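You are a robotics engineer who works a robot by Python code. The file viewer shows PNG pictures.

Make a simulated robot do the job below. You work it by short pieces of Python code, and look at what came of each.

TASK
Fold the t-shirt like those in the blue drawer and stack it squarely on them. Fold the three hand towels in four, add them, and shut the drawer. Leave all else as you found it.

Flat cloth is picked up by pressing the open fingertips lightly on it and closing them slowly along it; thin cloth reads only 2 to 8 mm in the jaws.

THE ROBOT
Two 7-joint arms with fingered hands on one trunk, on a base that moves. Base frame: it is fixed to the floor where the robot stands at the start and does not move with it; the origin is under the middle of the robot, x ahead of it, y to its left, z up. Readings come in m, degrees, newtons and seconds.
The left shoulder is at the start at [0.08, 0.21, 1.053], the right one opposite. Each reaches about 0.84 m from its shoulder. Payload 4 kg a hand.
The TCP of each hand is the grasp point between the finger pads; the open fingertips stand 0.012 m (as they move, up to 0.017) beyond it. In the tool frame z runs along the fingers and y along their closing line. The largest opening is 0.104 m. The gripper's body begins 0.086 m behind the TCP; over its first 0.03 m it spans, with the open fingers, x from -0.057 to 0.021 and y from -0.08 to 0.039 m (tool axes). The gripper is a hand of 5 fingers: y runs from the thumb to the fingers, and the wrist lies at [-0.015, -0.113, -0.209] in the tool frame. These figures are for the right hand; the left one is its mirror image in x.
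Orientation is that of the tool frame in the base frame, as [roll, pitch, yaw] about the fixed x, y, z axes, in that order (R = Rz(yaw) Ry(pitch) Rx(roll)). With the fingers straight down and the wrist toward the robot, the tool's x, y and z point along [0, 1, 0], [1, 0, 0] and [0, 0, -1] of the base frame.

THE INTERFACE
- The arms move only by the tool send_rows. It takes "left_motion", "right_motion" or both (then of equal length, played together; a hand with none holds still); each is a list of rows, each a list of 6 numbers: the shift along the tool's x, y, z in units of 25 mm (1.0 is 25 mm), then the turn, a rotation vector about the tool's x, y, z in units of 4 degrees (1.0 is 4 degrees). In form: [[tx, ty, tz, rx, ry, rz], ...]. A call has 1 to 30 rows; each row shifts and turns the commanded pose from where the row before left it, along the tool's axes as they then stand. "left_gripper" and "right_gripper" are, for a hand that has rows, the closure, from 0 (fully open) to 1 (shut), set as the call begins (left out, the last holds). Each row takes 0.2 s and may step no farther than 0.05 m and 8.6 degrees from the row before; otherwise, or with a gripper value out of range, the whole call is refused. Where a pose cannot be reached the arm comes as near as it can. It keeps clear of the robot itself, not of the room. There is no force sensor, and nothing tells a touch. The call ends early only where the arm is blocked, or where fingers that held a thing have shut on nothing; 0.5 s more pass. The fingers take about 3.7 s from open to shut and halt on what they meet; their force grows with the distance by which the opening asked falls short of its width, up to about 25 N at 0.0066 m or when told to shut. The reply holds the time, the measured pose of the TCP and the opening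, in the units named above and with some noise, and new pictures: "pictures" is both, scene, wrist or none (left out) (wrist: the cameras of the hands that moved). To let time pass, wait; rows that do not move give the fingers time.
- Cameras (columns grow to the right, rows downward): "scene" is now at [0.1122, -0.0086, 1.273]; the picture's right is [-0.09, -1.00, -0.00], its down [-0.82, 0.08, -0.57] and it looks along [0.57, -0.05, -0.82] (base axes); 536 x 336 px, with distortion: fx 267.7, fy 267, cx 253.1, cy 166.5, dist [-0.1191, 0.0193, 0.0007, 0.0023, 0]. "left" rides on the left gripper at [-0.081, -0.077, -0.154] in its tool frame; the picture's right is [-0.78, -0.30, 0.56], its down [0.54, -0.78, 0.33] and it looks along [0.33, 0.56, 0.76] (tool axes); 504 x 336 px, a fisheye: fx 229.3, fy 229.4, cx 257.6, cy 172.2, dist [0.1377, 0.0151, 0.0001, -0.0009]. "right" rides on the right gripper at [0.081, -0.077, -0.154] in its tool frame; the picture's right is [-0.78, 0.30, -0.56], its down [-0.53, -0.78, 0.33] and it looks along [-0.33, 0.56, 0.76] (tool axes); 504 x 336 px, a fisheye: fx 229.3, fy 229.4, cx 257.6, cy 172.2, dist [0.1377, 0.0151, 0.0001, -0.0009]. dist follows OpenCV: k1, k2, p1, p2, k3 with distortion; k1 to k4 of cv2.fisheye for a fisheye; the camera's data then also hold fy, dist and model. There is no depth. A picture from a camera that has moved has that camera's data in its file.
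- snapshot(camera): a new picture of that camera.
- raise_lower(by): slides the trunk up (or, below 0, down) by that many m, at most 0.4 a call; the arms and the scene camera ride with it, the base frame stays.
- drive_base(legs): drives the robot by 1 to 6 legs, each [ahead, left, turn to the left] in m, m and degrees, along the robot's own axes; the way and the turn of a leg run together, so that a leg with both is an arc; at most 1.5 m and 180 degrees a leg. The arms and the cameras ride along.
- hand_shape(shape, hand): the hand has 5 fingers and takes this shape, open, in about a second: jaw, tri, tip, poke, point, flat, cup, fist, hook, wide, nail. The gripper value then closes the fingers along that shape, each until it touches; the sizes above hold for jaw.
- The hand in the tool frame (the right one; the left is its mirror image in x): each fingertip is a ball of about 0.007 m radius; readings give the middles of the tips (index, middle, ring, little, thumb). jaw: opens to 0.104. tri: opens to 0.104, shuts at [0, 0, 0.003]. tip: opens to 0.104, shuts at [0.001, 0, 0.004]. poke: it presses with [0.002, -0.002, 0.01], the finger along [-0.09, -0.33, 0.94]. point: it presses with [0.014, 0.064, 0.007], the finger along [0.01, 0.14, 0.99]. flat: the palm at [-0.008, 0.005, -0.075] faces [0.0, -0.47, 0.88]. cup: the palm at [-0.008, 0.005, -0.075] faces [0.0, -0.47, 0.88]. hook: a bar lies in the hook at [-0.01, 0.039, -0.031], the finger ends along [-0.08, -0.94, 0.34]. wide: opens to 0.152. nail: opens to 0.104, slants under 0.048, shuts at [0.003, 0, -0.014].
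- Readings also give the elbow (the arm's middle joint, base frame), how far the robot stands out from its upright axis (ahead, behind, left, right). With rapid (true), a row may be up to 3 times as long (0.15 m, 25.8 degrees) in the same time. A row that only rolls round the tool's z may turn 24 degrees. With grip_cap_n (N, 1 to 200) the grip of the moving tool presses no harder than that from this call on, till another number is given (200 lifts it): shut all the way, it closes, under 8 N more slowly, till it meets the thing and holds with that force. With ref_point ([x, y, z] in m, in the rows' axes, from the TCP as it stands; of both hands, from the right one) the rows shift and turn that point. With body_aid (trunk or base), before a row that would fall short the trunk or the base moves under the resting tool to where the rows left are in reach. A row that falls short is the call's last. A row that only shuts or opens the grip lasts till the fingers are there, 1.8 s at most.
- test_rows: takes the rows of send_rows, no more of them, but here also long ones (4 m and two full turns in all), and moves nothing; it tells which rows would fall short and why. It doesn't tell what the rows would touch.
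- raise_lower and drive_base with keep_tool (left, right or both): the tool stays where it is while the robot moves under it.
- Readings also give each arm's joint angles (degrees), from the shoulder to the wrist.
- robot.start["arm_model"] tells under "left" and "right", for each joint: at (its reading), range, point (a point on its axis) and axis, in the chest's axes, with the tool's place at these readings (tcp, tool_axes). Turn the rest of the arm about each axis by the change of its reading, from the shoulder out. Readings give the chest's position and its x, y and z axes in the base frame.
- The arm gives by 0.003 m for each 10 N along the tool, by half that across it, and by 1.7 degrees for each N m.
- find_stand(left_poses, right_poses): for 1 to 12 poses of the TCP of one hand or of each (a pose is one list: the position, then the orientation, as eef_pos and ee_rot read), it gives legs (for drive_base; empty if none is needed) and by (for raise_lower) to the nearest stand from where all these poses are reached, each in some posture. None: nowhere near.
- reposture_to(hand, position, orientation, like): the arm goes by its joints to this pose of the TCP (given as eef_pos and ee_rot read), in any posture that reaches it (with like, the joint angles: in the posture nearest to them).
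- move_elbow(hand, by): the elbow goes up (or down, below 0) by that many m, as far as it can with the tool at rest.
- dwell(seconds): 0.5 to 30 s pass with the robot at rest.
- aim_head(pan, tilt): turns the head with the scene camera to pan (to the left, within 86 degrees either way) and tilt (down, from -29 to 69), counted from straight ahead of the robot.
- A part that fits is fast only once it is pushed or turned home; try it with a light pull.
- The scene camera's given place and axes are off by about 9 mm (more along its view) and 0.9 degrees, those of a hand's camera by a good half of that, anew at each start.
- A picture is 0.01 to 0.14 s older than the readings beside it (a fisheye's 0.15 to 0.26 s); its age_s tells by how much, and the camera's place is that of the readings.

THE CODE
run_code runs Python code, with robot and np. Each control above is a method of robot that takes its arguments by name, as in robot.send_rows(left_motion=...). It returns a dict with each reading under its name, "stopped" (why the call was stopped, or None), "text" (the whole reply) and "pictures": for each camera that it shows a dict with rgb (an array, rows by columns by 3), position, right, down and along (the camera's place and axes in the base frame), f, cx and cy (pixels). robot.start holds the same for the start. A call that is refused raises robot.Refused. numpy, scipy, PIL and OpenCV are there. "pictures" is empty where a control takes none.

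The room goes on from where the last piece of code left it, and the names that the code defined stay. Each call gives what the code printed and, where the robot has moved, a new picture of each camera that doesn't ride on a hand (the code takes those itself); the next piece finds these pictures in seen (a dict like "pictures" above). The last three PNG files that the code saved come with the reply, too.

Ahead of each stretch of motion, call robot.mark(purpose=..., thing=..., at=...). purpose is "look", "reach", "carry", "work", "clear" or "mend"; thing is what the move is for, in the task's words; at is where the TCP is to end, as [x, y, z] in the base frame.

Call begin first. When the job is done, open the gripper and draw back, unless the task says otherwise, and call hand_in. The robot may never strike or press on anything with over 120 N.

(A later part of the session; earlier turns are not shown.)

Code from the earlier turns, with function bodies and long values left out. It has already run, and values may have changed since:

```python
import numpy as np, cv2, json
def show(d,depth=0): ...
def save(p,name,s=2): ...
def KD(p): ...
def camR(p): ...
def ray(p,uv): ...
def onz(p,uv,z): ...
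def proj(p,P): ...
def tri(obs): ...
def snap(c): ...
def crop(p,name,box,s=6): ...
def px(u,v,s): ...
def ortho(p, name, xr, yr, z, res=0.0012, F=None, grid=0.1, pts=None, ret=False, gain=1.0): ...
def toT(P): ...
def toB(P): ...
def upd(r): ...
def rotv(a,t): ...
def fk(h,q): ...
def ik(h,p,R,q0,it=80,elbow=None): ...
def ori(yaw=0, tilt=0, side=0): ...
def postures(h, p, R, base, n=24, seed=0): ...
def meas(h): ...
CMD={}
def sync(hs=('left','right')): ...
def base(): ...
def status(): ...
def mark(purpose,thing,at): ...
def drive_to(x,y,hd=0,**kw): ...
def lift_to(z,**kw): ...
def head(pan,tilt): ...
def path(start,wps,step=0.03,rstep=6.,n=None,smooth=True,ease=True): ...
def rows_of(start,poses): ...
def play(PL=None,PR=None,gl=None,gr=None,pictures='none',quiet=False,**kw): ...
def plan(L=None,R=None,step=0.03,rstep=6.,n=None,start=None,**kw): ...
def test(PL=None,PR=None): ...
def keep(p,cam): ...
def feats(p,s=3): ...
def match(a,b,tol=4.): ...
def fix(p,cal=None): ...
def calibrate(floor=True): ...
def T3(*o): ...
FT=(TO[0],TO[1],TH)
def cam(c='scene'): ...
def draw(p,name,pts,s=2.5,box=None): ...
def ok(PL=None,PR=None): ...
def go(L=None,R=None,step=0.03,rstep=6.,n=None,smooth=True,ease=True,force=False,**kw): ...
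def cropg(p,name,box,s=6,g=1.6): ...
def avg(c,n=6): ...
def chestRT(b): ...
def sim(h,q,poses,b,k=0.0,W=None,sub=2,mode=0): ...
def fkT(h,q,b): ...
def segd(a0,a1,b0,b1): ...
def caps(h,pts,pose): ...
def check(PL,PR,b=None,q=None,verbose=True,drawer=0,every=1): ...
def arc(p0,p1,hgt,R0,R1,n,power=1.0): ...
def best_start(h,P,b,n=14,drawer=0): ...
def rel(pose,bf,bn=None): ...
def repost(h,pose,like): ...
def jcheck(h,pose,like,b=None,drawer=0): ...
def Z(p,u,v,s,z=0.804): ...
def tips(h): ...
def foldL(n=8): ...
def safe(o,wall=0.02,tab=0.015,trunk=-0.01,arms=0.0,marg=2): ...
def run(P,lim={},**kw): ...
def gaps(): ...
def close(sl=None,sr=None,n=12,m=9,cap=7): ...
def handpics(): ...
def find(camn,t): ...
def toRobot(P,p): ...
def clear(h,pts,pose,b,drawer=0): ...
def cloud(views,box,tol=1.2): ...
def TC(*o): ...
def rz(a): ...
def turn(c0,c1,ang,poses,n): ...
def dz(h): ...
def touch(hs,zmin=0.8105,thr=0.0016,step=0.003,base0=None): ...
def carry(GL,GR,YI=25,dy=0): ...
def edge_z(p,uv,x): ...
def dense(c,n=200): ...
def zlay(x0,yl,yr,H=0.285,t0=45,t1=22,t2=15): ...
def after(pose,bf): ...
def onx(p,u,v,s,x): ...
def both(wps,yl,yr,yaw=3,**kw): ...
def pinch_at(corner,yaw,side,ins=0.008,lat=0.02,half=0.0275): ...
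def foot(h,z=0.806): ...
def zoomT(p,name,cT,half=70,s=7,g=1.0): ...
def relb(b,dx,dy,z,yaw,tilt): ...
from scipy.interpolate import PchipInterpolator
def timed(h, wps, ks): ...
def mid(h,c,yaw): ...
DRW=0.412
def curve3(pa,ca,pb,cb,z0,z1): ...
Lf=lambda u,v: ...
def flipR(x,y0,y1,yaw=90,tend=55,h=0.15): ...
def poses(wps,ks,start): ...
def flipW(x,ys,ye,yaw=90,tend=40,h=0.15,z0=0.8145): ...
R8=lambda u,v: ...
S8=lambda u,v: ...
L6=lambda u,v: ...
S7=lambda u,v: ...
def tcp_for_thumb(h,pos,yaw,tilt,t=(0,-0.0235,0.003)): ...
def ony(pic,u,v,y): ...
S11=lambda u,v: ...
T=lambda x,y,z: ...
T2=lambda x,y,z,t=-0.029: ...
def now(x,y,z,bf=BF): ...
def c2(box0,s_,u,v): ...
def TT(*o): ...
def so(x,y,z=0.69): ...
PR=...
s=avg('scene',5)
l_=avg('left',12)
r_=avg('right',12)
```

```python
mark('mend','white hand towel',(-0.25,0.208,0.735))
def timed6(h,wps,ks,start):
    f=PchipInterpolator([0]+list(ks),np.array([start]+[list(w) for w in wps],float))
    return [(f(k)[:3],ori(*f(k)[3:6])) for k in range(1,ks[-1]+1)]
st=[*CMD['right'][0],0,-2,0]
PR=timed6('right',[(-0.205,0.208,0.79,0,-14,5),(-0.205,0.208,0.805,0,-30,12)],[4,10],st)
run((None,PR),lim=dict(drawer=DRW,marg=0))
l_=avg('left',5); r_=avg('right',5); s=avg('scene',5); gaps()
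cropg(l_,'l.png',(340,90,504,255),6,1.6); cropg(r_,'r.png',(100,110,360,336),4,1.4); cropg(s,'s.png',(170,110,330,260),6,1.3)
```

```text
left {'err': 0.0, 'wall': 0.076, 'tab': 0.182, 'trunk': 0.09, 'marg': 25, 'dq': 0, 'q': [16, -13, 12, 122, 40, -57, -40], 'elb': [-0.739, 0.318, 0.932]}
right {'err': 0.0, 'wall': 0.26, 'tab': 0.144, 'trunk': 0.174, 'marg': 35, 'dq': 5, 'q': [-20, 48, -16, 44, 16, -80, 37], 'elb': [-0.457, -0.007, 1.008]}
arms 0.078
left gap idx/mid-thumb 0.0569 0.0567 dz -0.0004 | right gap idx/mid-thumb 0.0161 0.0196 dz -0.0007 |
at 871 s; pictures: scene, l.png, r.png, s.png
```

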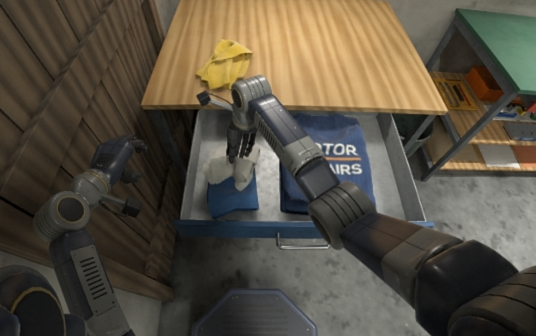

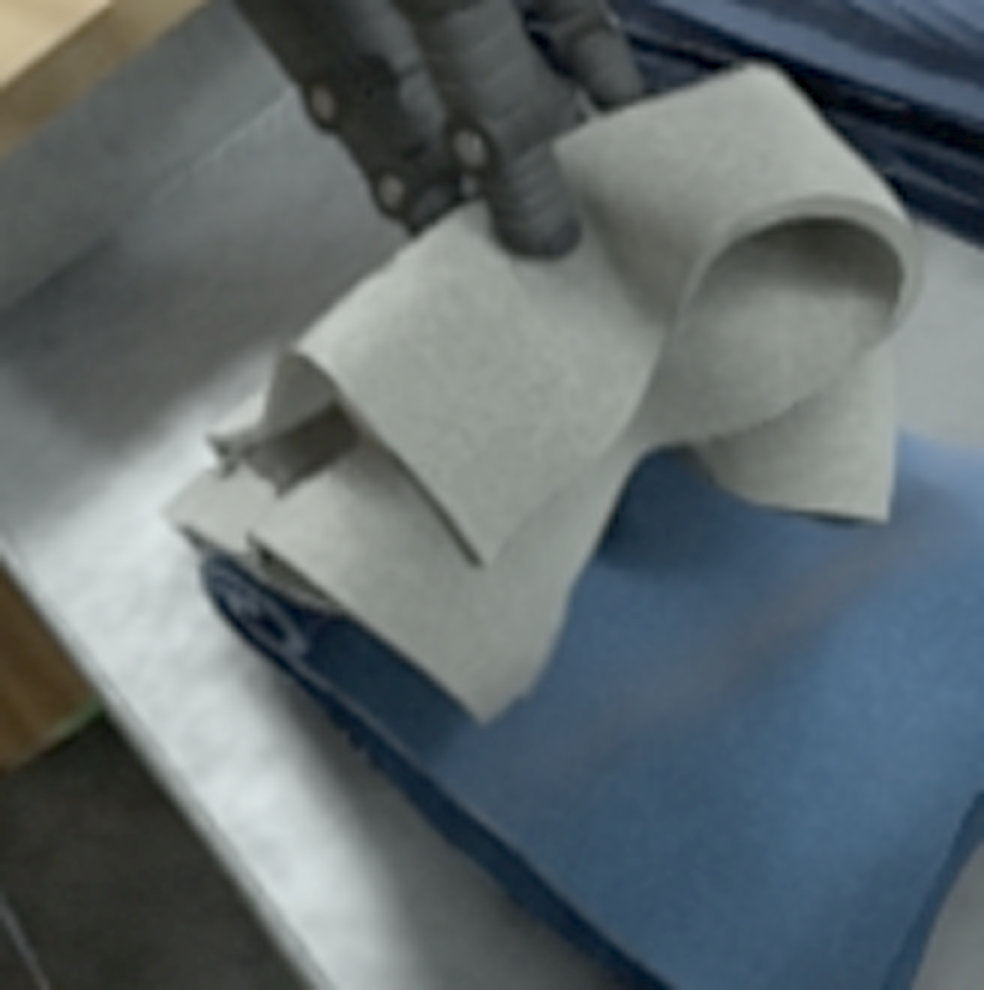

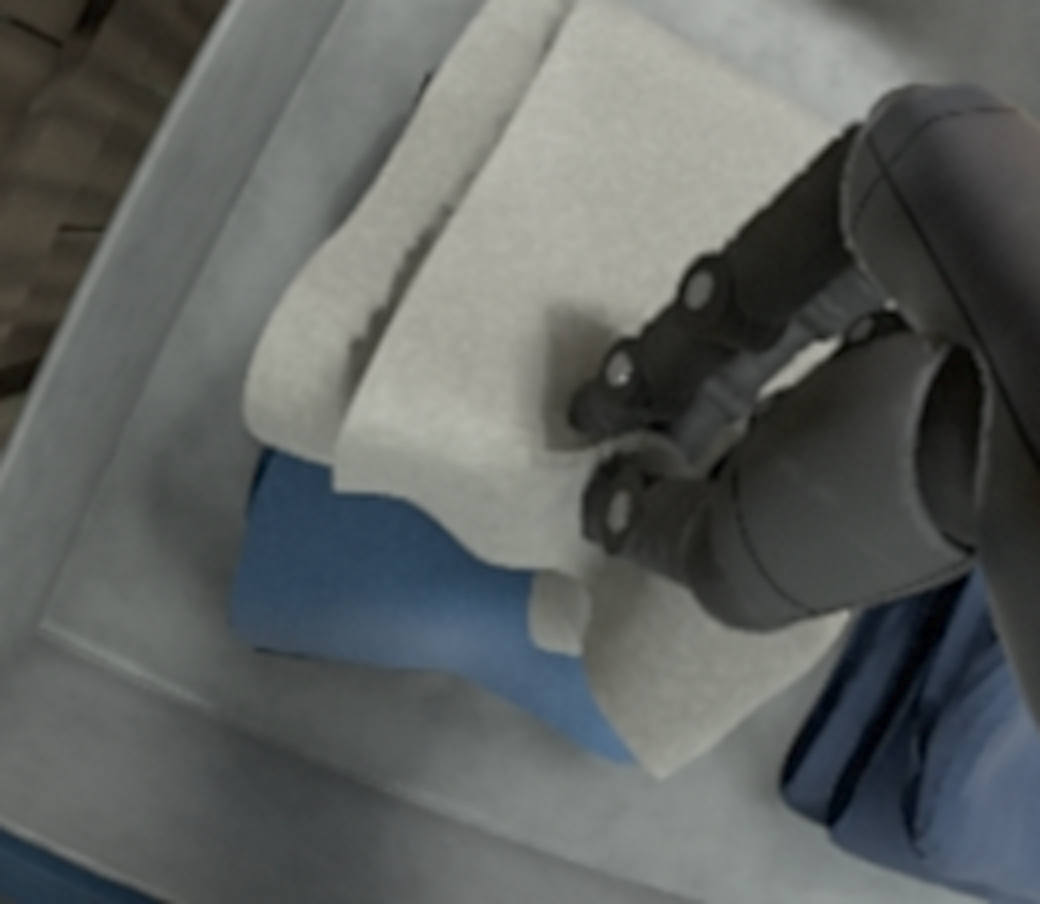

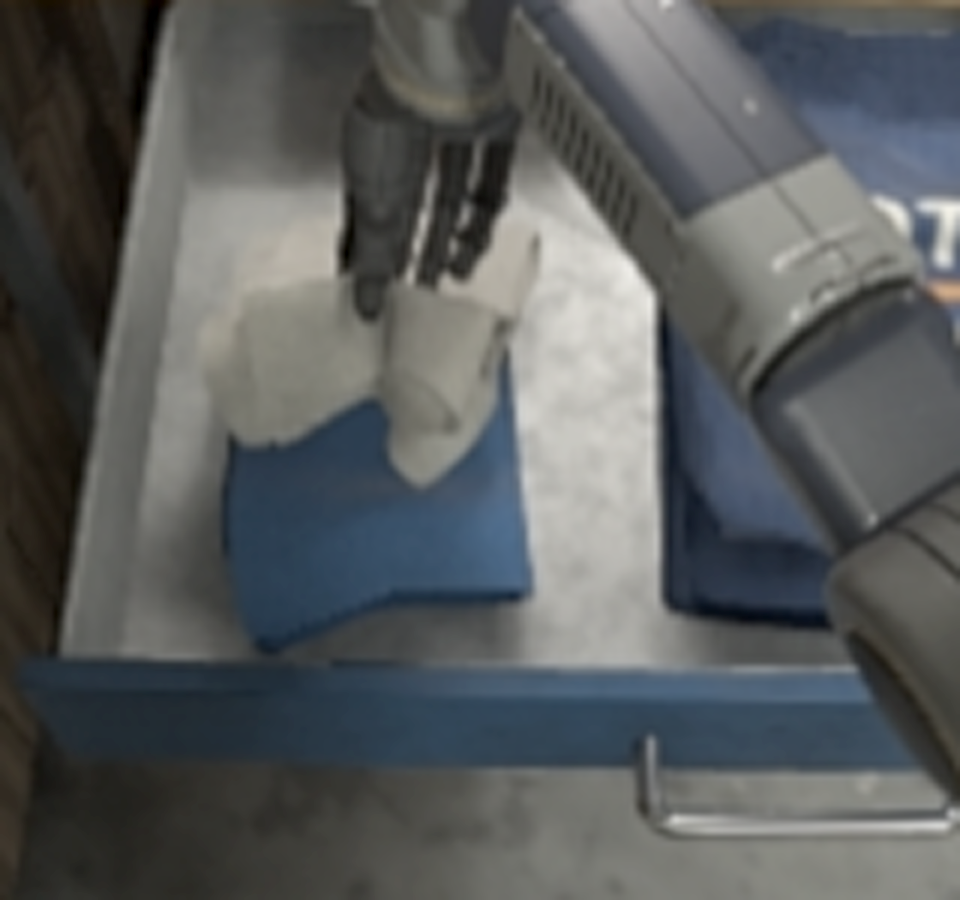

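```python
L=lambda u,v:(l_,c2((340,90),6,u,v)); S=lambda u,v:(s,c2((170,110),6,u,v)); R_=lambda u,v:(r_,c2((100,110),4,u,v))
print('inner L tip',TT(L(483,722),S(243,443)))
print('top L tip',TT(L(482,565),R_(335,490)))
print('low R corner',TT(L(888,520),S(420,488),R_(545,650)))
print('top R corner',TT(L(915,270),R_(660,778),S(458,425)))
print('loop L inner',TT(L(165,515),S(232,262)))
print('loop R',Z(s,*c2((170,110),6,538,232),1,0.69))
print('cane apex inner',TT(L(250,538),S(203,345)))
l_=avg('left',12); cropg(l_,'l.png',(360,135,450,220),11,1.8); s=avg('scene',12); cropg(s,'s.png',(195,135,275,205),13,1.2)
```

```text
inner L tip (array([-0.26 ,  0.27 ,  0.737]), array([[-0.7, -0.6],
       [ 0.1,  0.4]]))
top L tip (array([-0.255,  0.257,  0.773]), array([[-0.8,  0.4],
       [ 0.8,  0.8]]))
low R corner (array([-0.284,  0.183,  0.739]), array([[-1.3,  0.8],
       [ 0.1, -0. ],
       [ 0.8,  1.1]]))
top R corner (array([-0.28 ,  0.163,  0.796]), array([[ 0.6, -2. ],
       [-2.2, -1.6],
       [ 0.2,  0.2]]))
loop L inner (array([-0.149,  0.288,  0.735]), array([[ 0.6,  0.2],
       [-0.2, -0.3]]))
loop R [-0.0981  0.1252  0.69  ]
cane apex inner (array([-0.231,  0.287,  0.789]), array([[ 3. ,  1.1],
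       [-0.7, -1.2]]))
at 871 s; pictures: l.png, s.png
```

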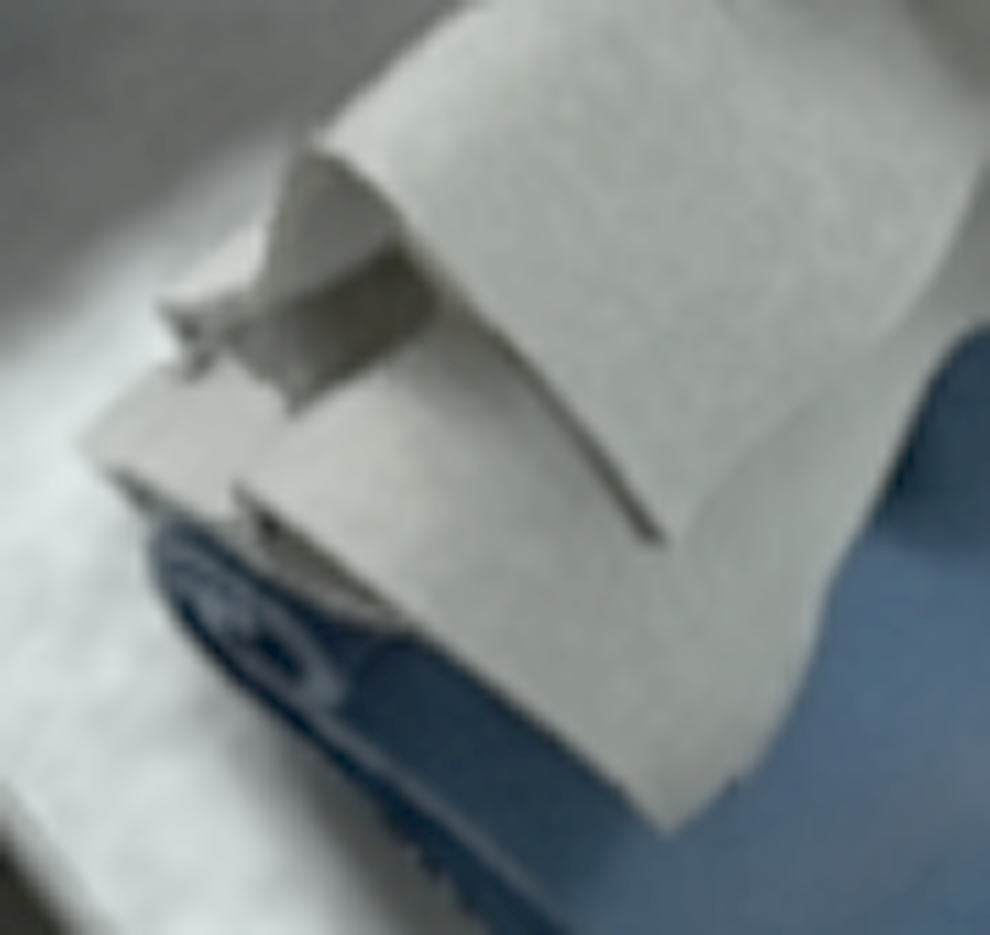

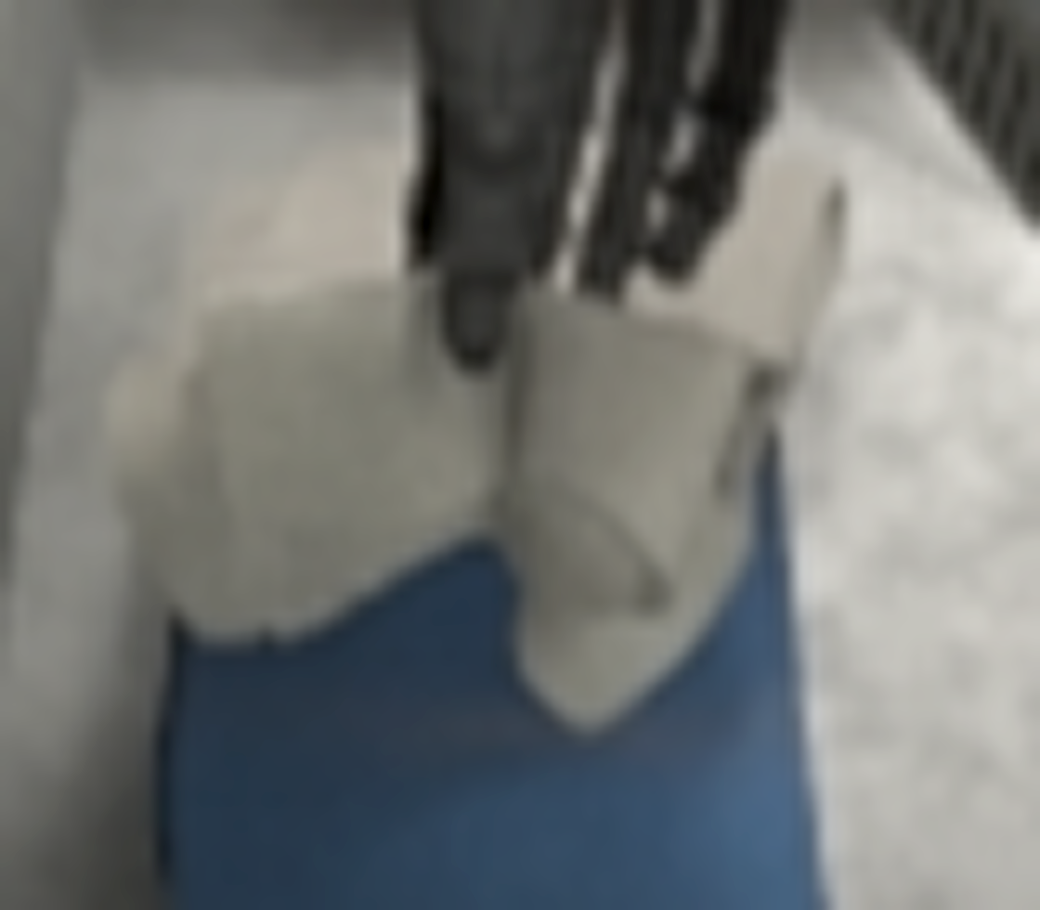

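```python
st=[*CMD['right'][0],0,-30,12]
PR=timed6('right',[(-0.248,0.204,0.793,2,-34,14)],[8],st)
run((None,PR),lim=dict(drawer=DRW,marg=0))
l_=avg('left',5); r_=avg('right',5); s=avg('scene',5); gaps()
cropg(l_,'l.png',(340,100,504,265),6,1.6); cropg(r_,'r.png',(100,110,360,336),4,1.4); cropg(s,'s.png',(190,130,290,230),9,1.2)
```

```text
left {'err': 0.0, 'wall': 0.076, 'tab': 0.182, 'trunk': 0.09, 'marg': 25, 'dq': 0, 'q': [16, -13, 12, 122, 40, -57, -40], 'elb': [-0.739, 0.318, 0.932]}
right {'err': 0.0, 'wall': 0.292, 'tab': 0.154, 'trunk': 0.18, 'marg': 30, 'dq': 2, 'q': [-19, 42, -15, 53, 18, -85, 37], 'elb': [-0.481, -0.019, 0.984]}
arms 0.137
left gap idx/mid-thumb 0.0569 0.0567 dz -0.0005 | right gap idx/mid-thumb 0.0161 0.0196 dz -0.001 |
at 873 s; pictures: scene, l.png, r.png, s.png
```

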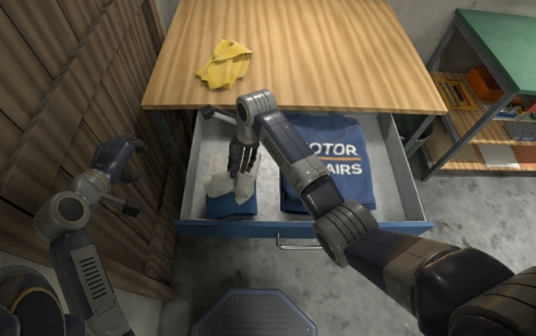

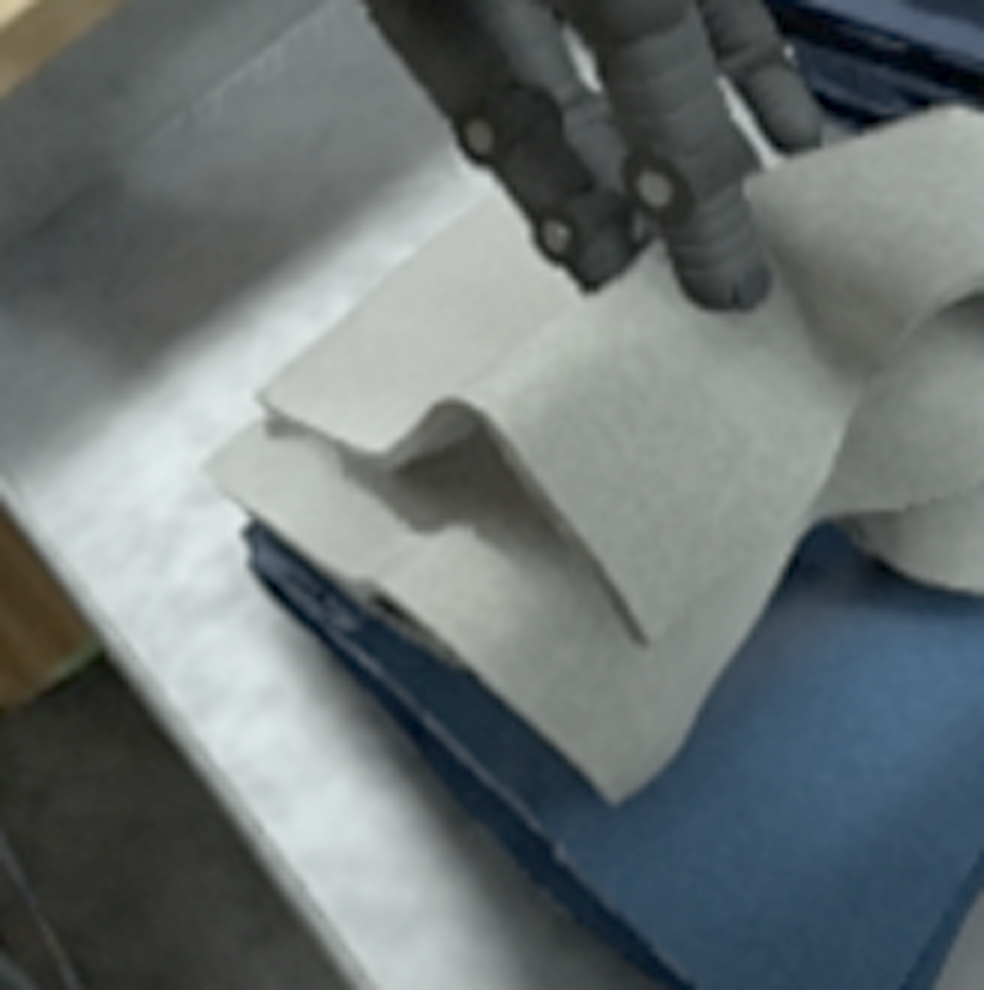

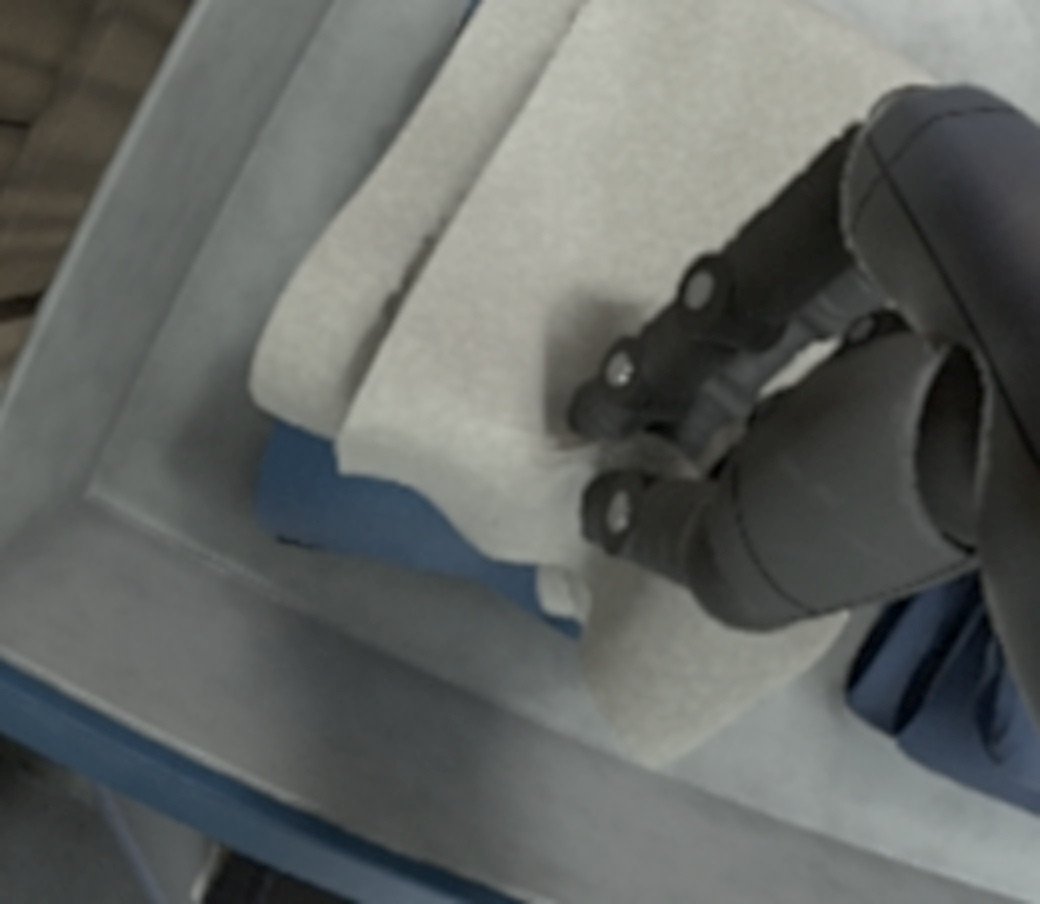

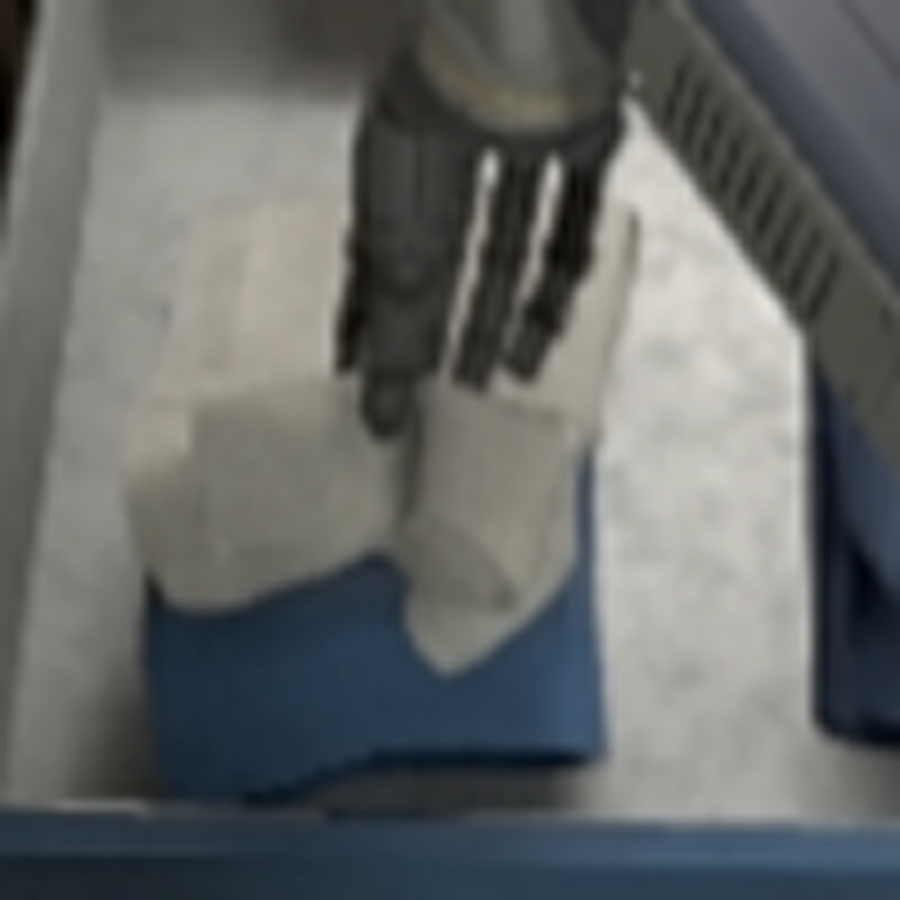

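```python
st=[*CMD['right'][0],2,-34,14]
PR=timed6('right',[(-0.245,0.204,0.77,2,-32,12),(-0.240,0.204,0.742,2,-20,5)],[4,10],st)
run((None,PR),lim=dict(drawer=DRW,marg=0))
l_=avg('left',5); r_=avg('right',5); s=avg('scene',5); gaps()
cropg(l_,'l.png',(340,110,504,275),6,1.6); cropg(r_,'r.png',(100,110,360,336),4,1.4); cropg(s,'s.png',(190,130,290,230),9,1.2)
```

```text
left {'err': 0.0, 'wall': 0.076, 'tab': 0.182, 'trunk': 0.09, 'marg': 25, 'dq': 0, 'q': [16, -13, 12, 122, 40, -57, -40], 'elb': [-0.739, 0.318, 0.932]}
right {'err': 0.0, 'wall': 0.275, 'tab': 0.127, 'trunk': 0.175, 'marg': 31, 'dq': 3, 'q': [-21, 36, -22, 54, 6, -72, 41], 'elb': [-0.506, -0.023, 0.967]}
arms 0.097
left gap idx/mid-thumb 0.0569 0.0567 dz -0.0003 | right gap idx/mid-thumb 0.0155 0.0179 dz 0.0 |
at 875 s; pictures: scene, l.png, r.png, s.png
```

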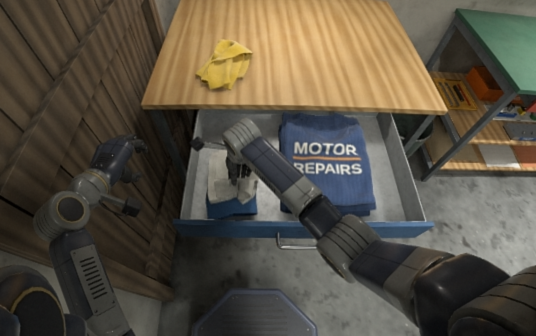

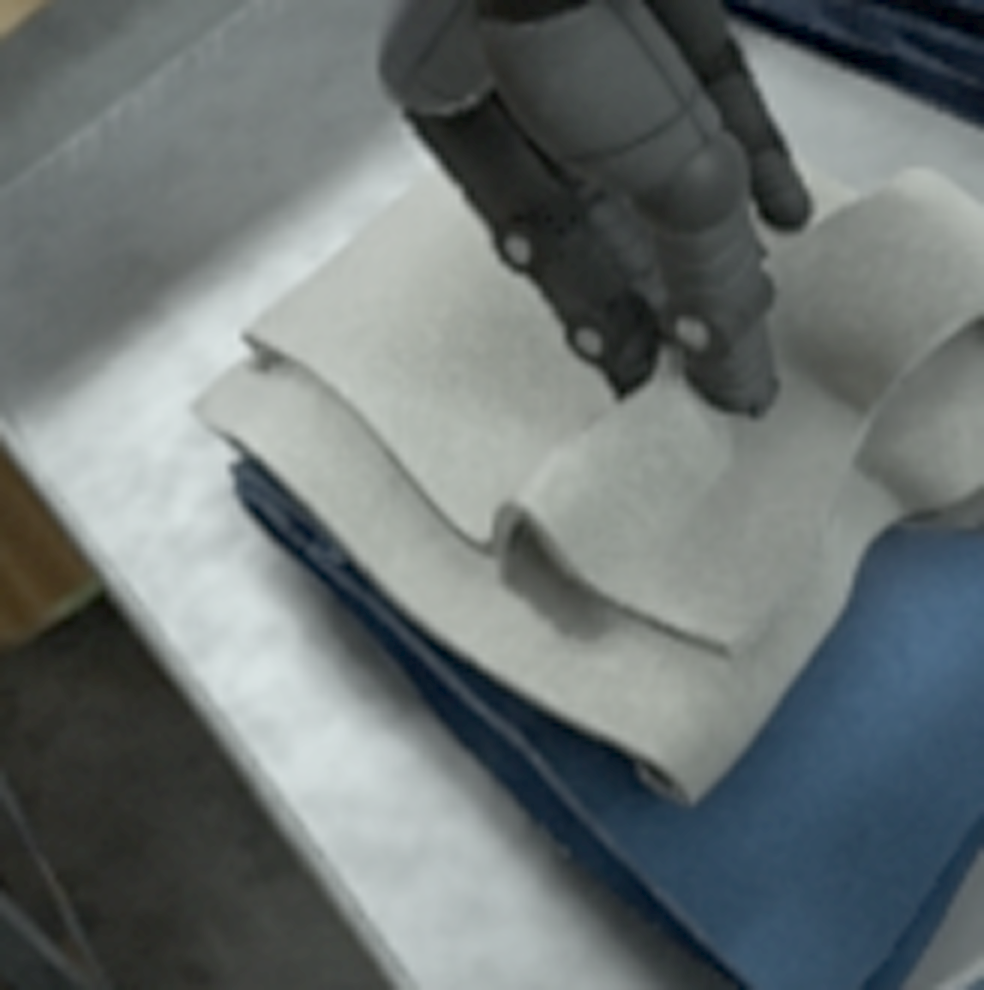

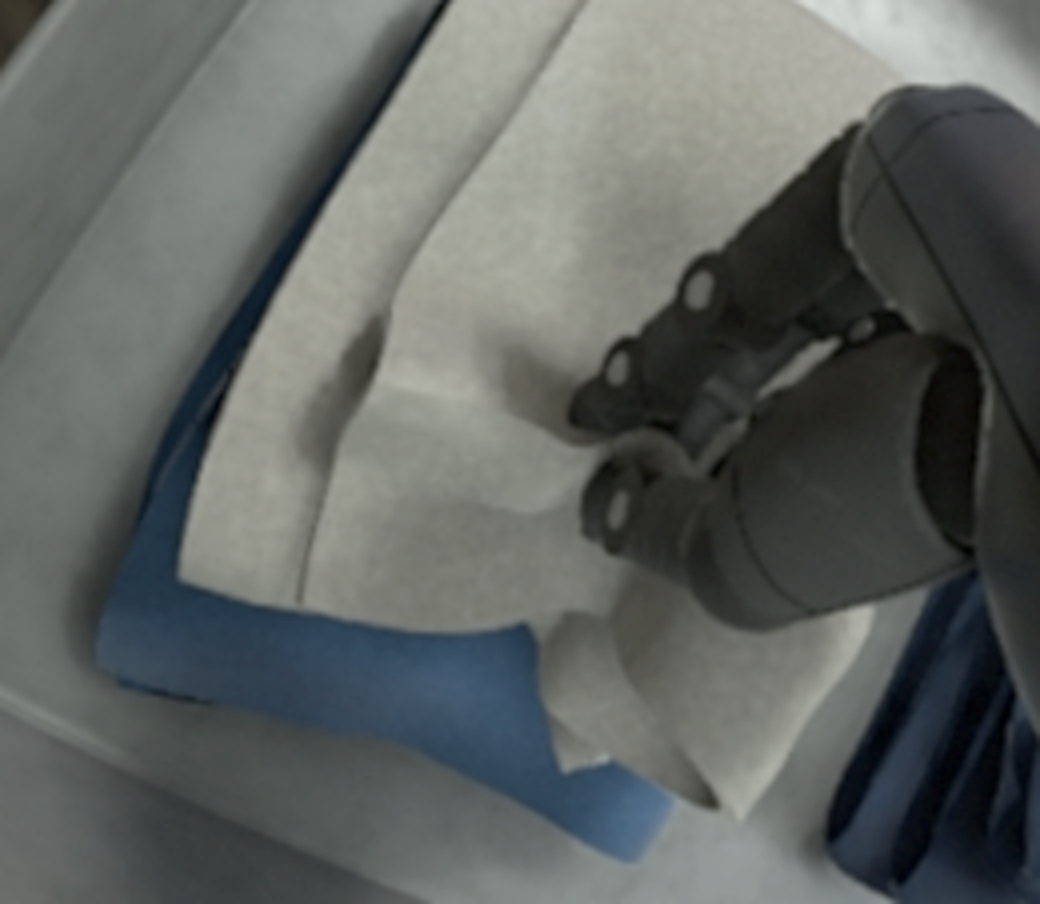

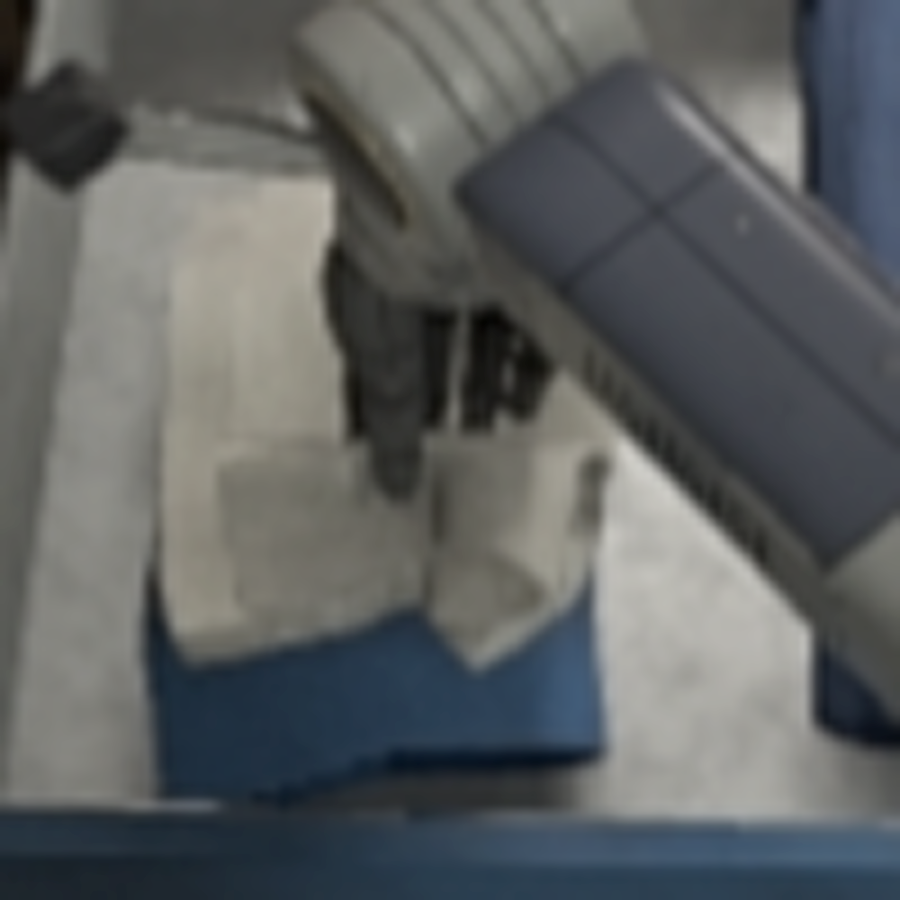

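```python
st=[*CMD['right'][0],2,-20,5]
PR=timed6('right',[(-0.246,0.204,0.730,2,-4,0)],[6],st)
run((None,PR),lim=dict(drawer=DRW,marg=0)); gaps()
mark('clear','white hand towel',(-0.25,0.05,0.86))
PR=timed('right',[(-0.248,0.204,0.727,2,-1),(-0.268,0.204,0.7255,2,2)],[2,9])
play(None,PR,gr=0.45); gaps()
l_=avg('left',5); r_=avg('right',5); s=avg('scene',5)
cropg(l_,'l.png',(340,110,504,275),6,1.6); cropg(r_,'r.png',(100,110,360,336),4,1.4); cropg(s,'s.png',(190,130,290,230),9,1.2)
```

```text
left {'err': 0.0, 'wall': 0.076, 'tab': 0.182, 'trunk': 0.09, 'marg': 25, 'dq': 0, 'q': [16, -13, 12, 122, 40, -57, -39], 'elb': [-0.739, 0.318, 0.931]}
right {'err': 0.0, 'wall': 0.263, 'tab': 0.095, 'trunk': 0.171, 'marg': 44, 'dq': 4, 'q': [-21, 27, -30, 63, -12, -65, 52], 'elb': [-0.543, -0.04, 0.945]}
arms 0.086
left gap idx/mid-thumb 0.0569 0.0567 dz -0.0004 | right gap idx/mid-thumb 0.0155 0.0191 dz 0.0007 | 
left gap idx/mid-thumb 0.0569 0.0567 dz -0.0004 | right gap idx/mid-thumb 0.0481 0.0507 dz 0.0 |
at 879 s; pictures: scene, l.png, r.png, s.png
```

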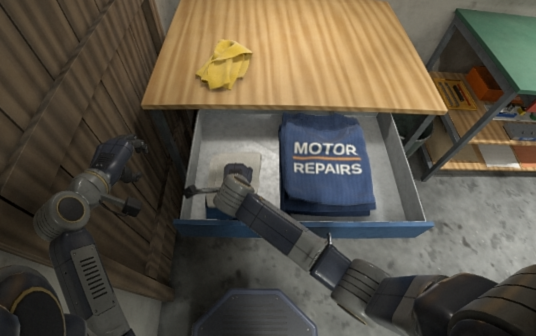

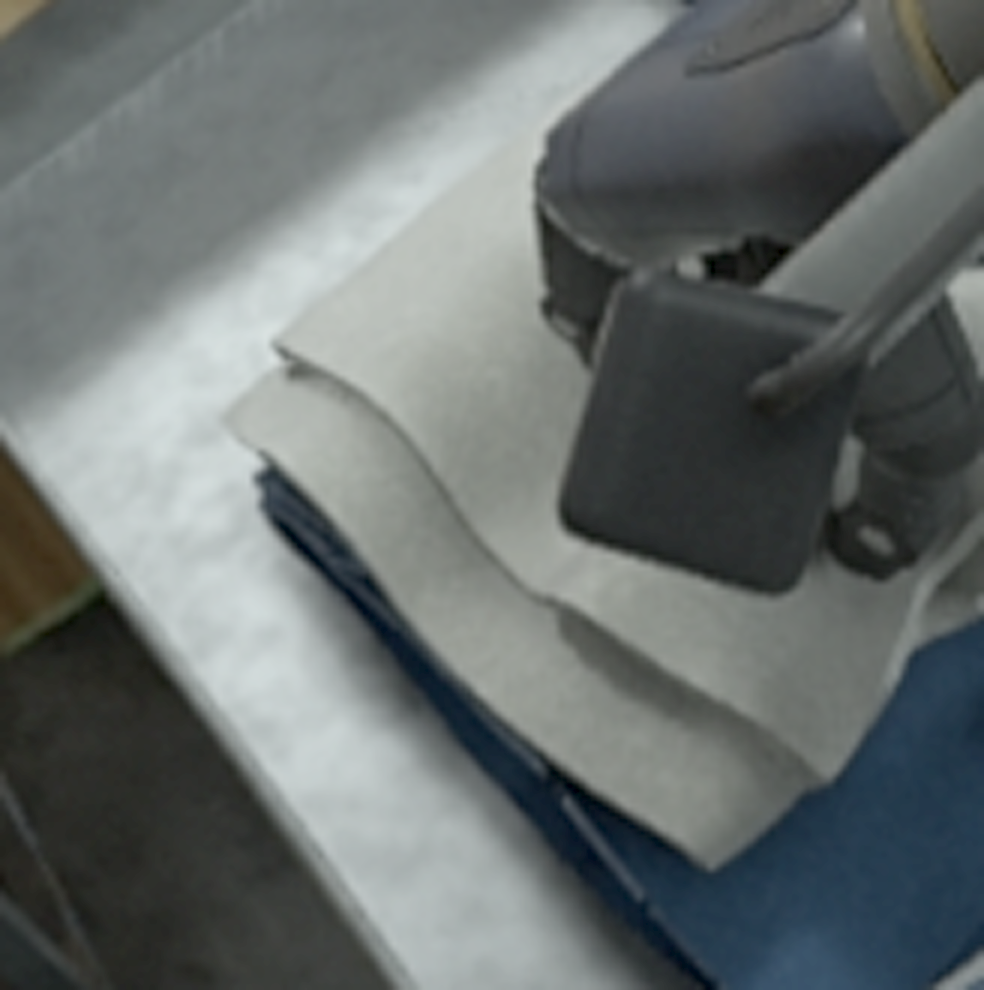

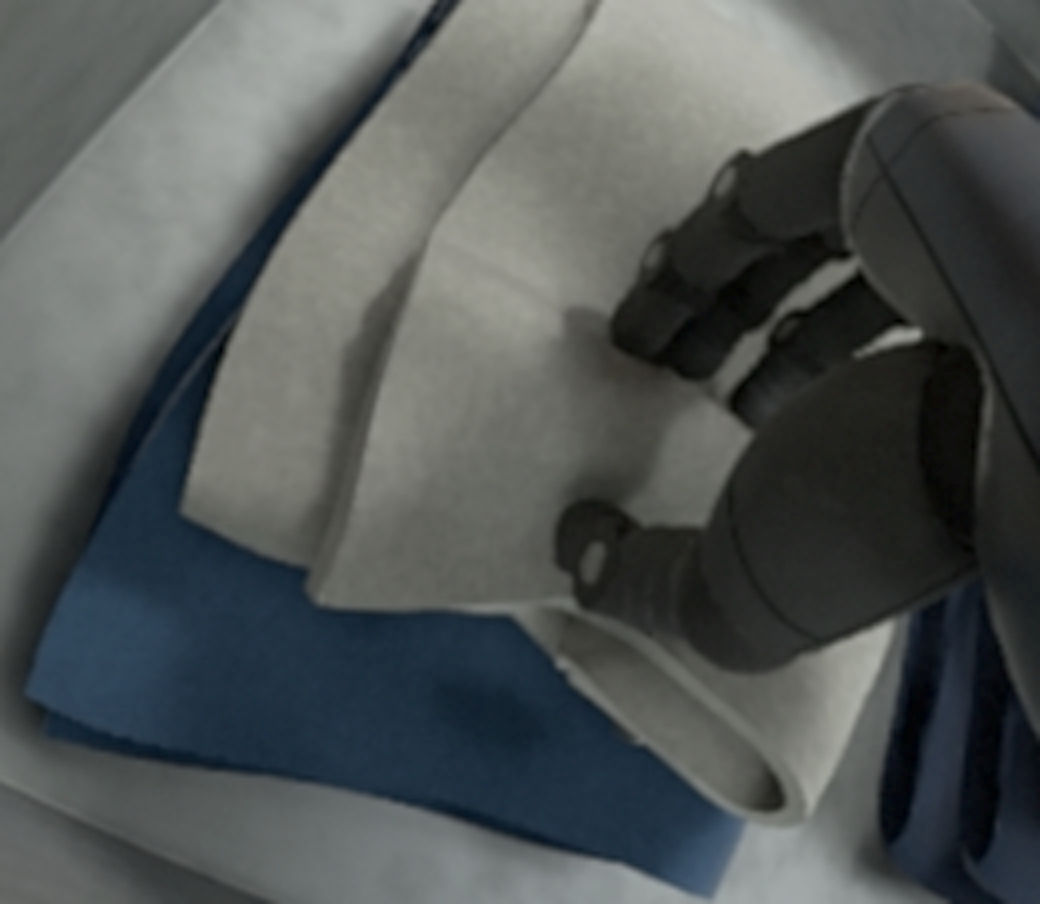

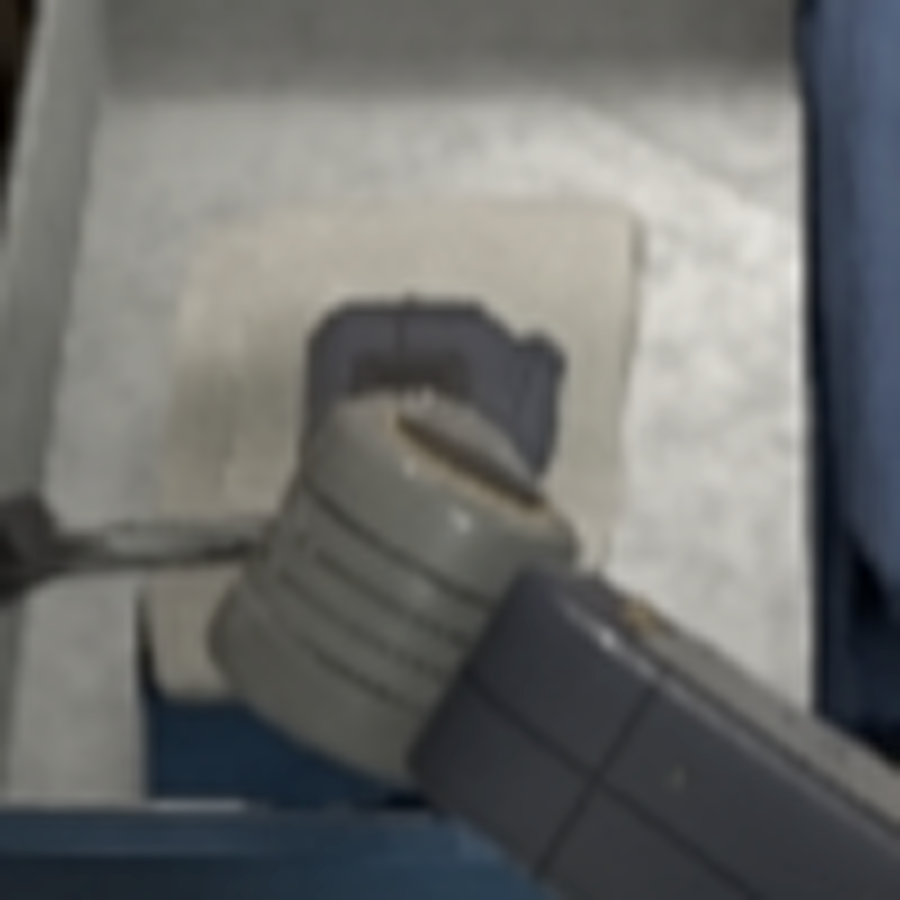

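```python
PR=timed('right',[(-0.266,0.203,0.765,2,3),(-0.26,0.16,0.83,2,6),(-0.27,0.06,0.86,8,10)],[3,7,12])
run((None,PR),lim=dict(drawer=DRW,marg=0))
l_=avg('left',6); r_=avg('right',6); s=avg('scene',6)
cropg(l_,'l.png',(350,125,504,285),6.3,1.7); cropg(r_,'r.png',(0,70,230,310),4.2,1.6); ortho(s,'o.png',(-0.42,0.0),(0.03,0.38),0.715,F=FT,res=0.0005,grid=0.05,gain=1.2)
```

```text
left {'err': 0.0, 'wall': 0.076, 'tab': 0.182, 'trunk': 0.09, 'marg': 25, 'dq': 0, 'q': [16, -13, 12, 122, 40, -57, -39], 'elb': [-0.739, 0.318, 0.931]}
right {'err': 0.0, 'wall': 0.264, 'tab': 0.069, 'trunk': 0.137, 'marg': 38, 'dq': 8, 'q': [-1, 2, -22, 109, -11, -66, 15], 'elb': [-0.666, -0.082, 0.92]}
arms 0.09
at 882 s; pictures: scene, l.png, r.png, o.png
```

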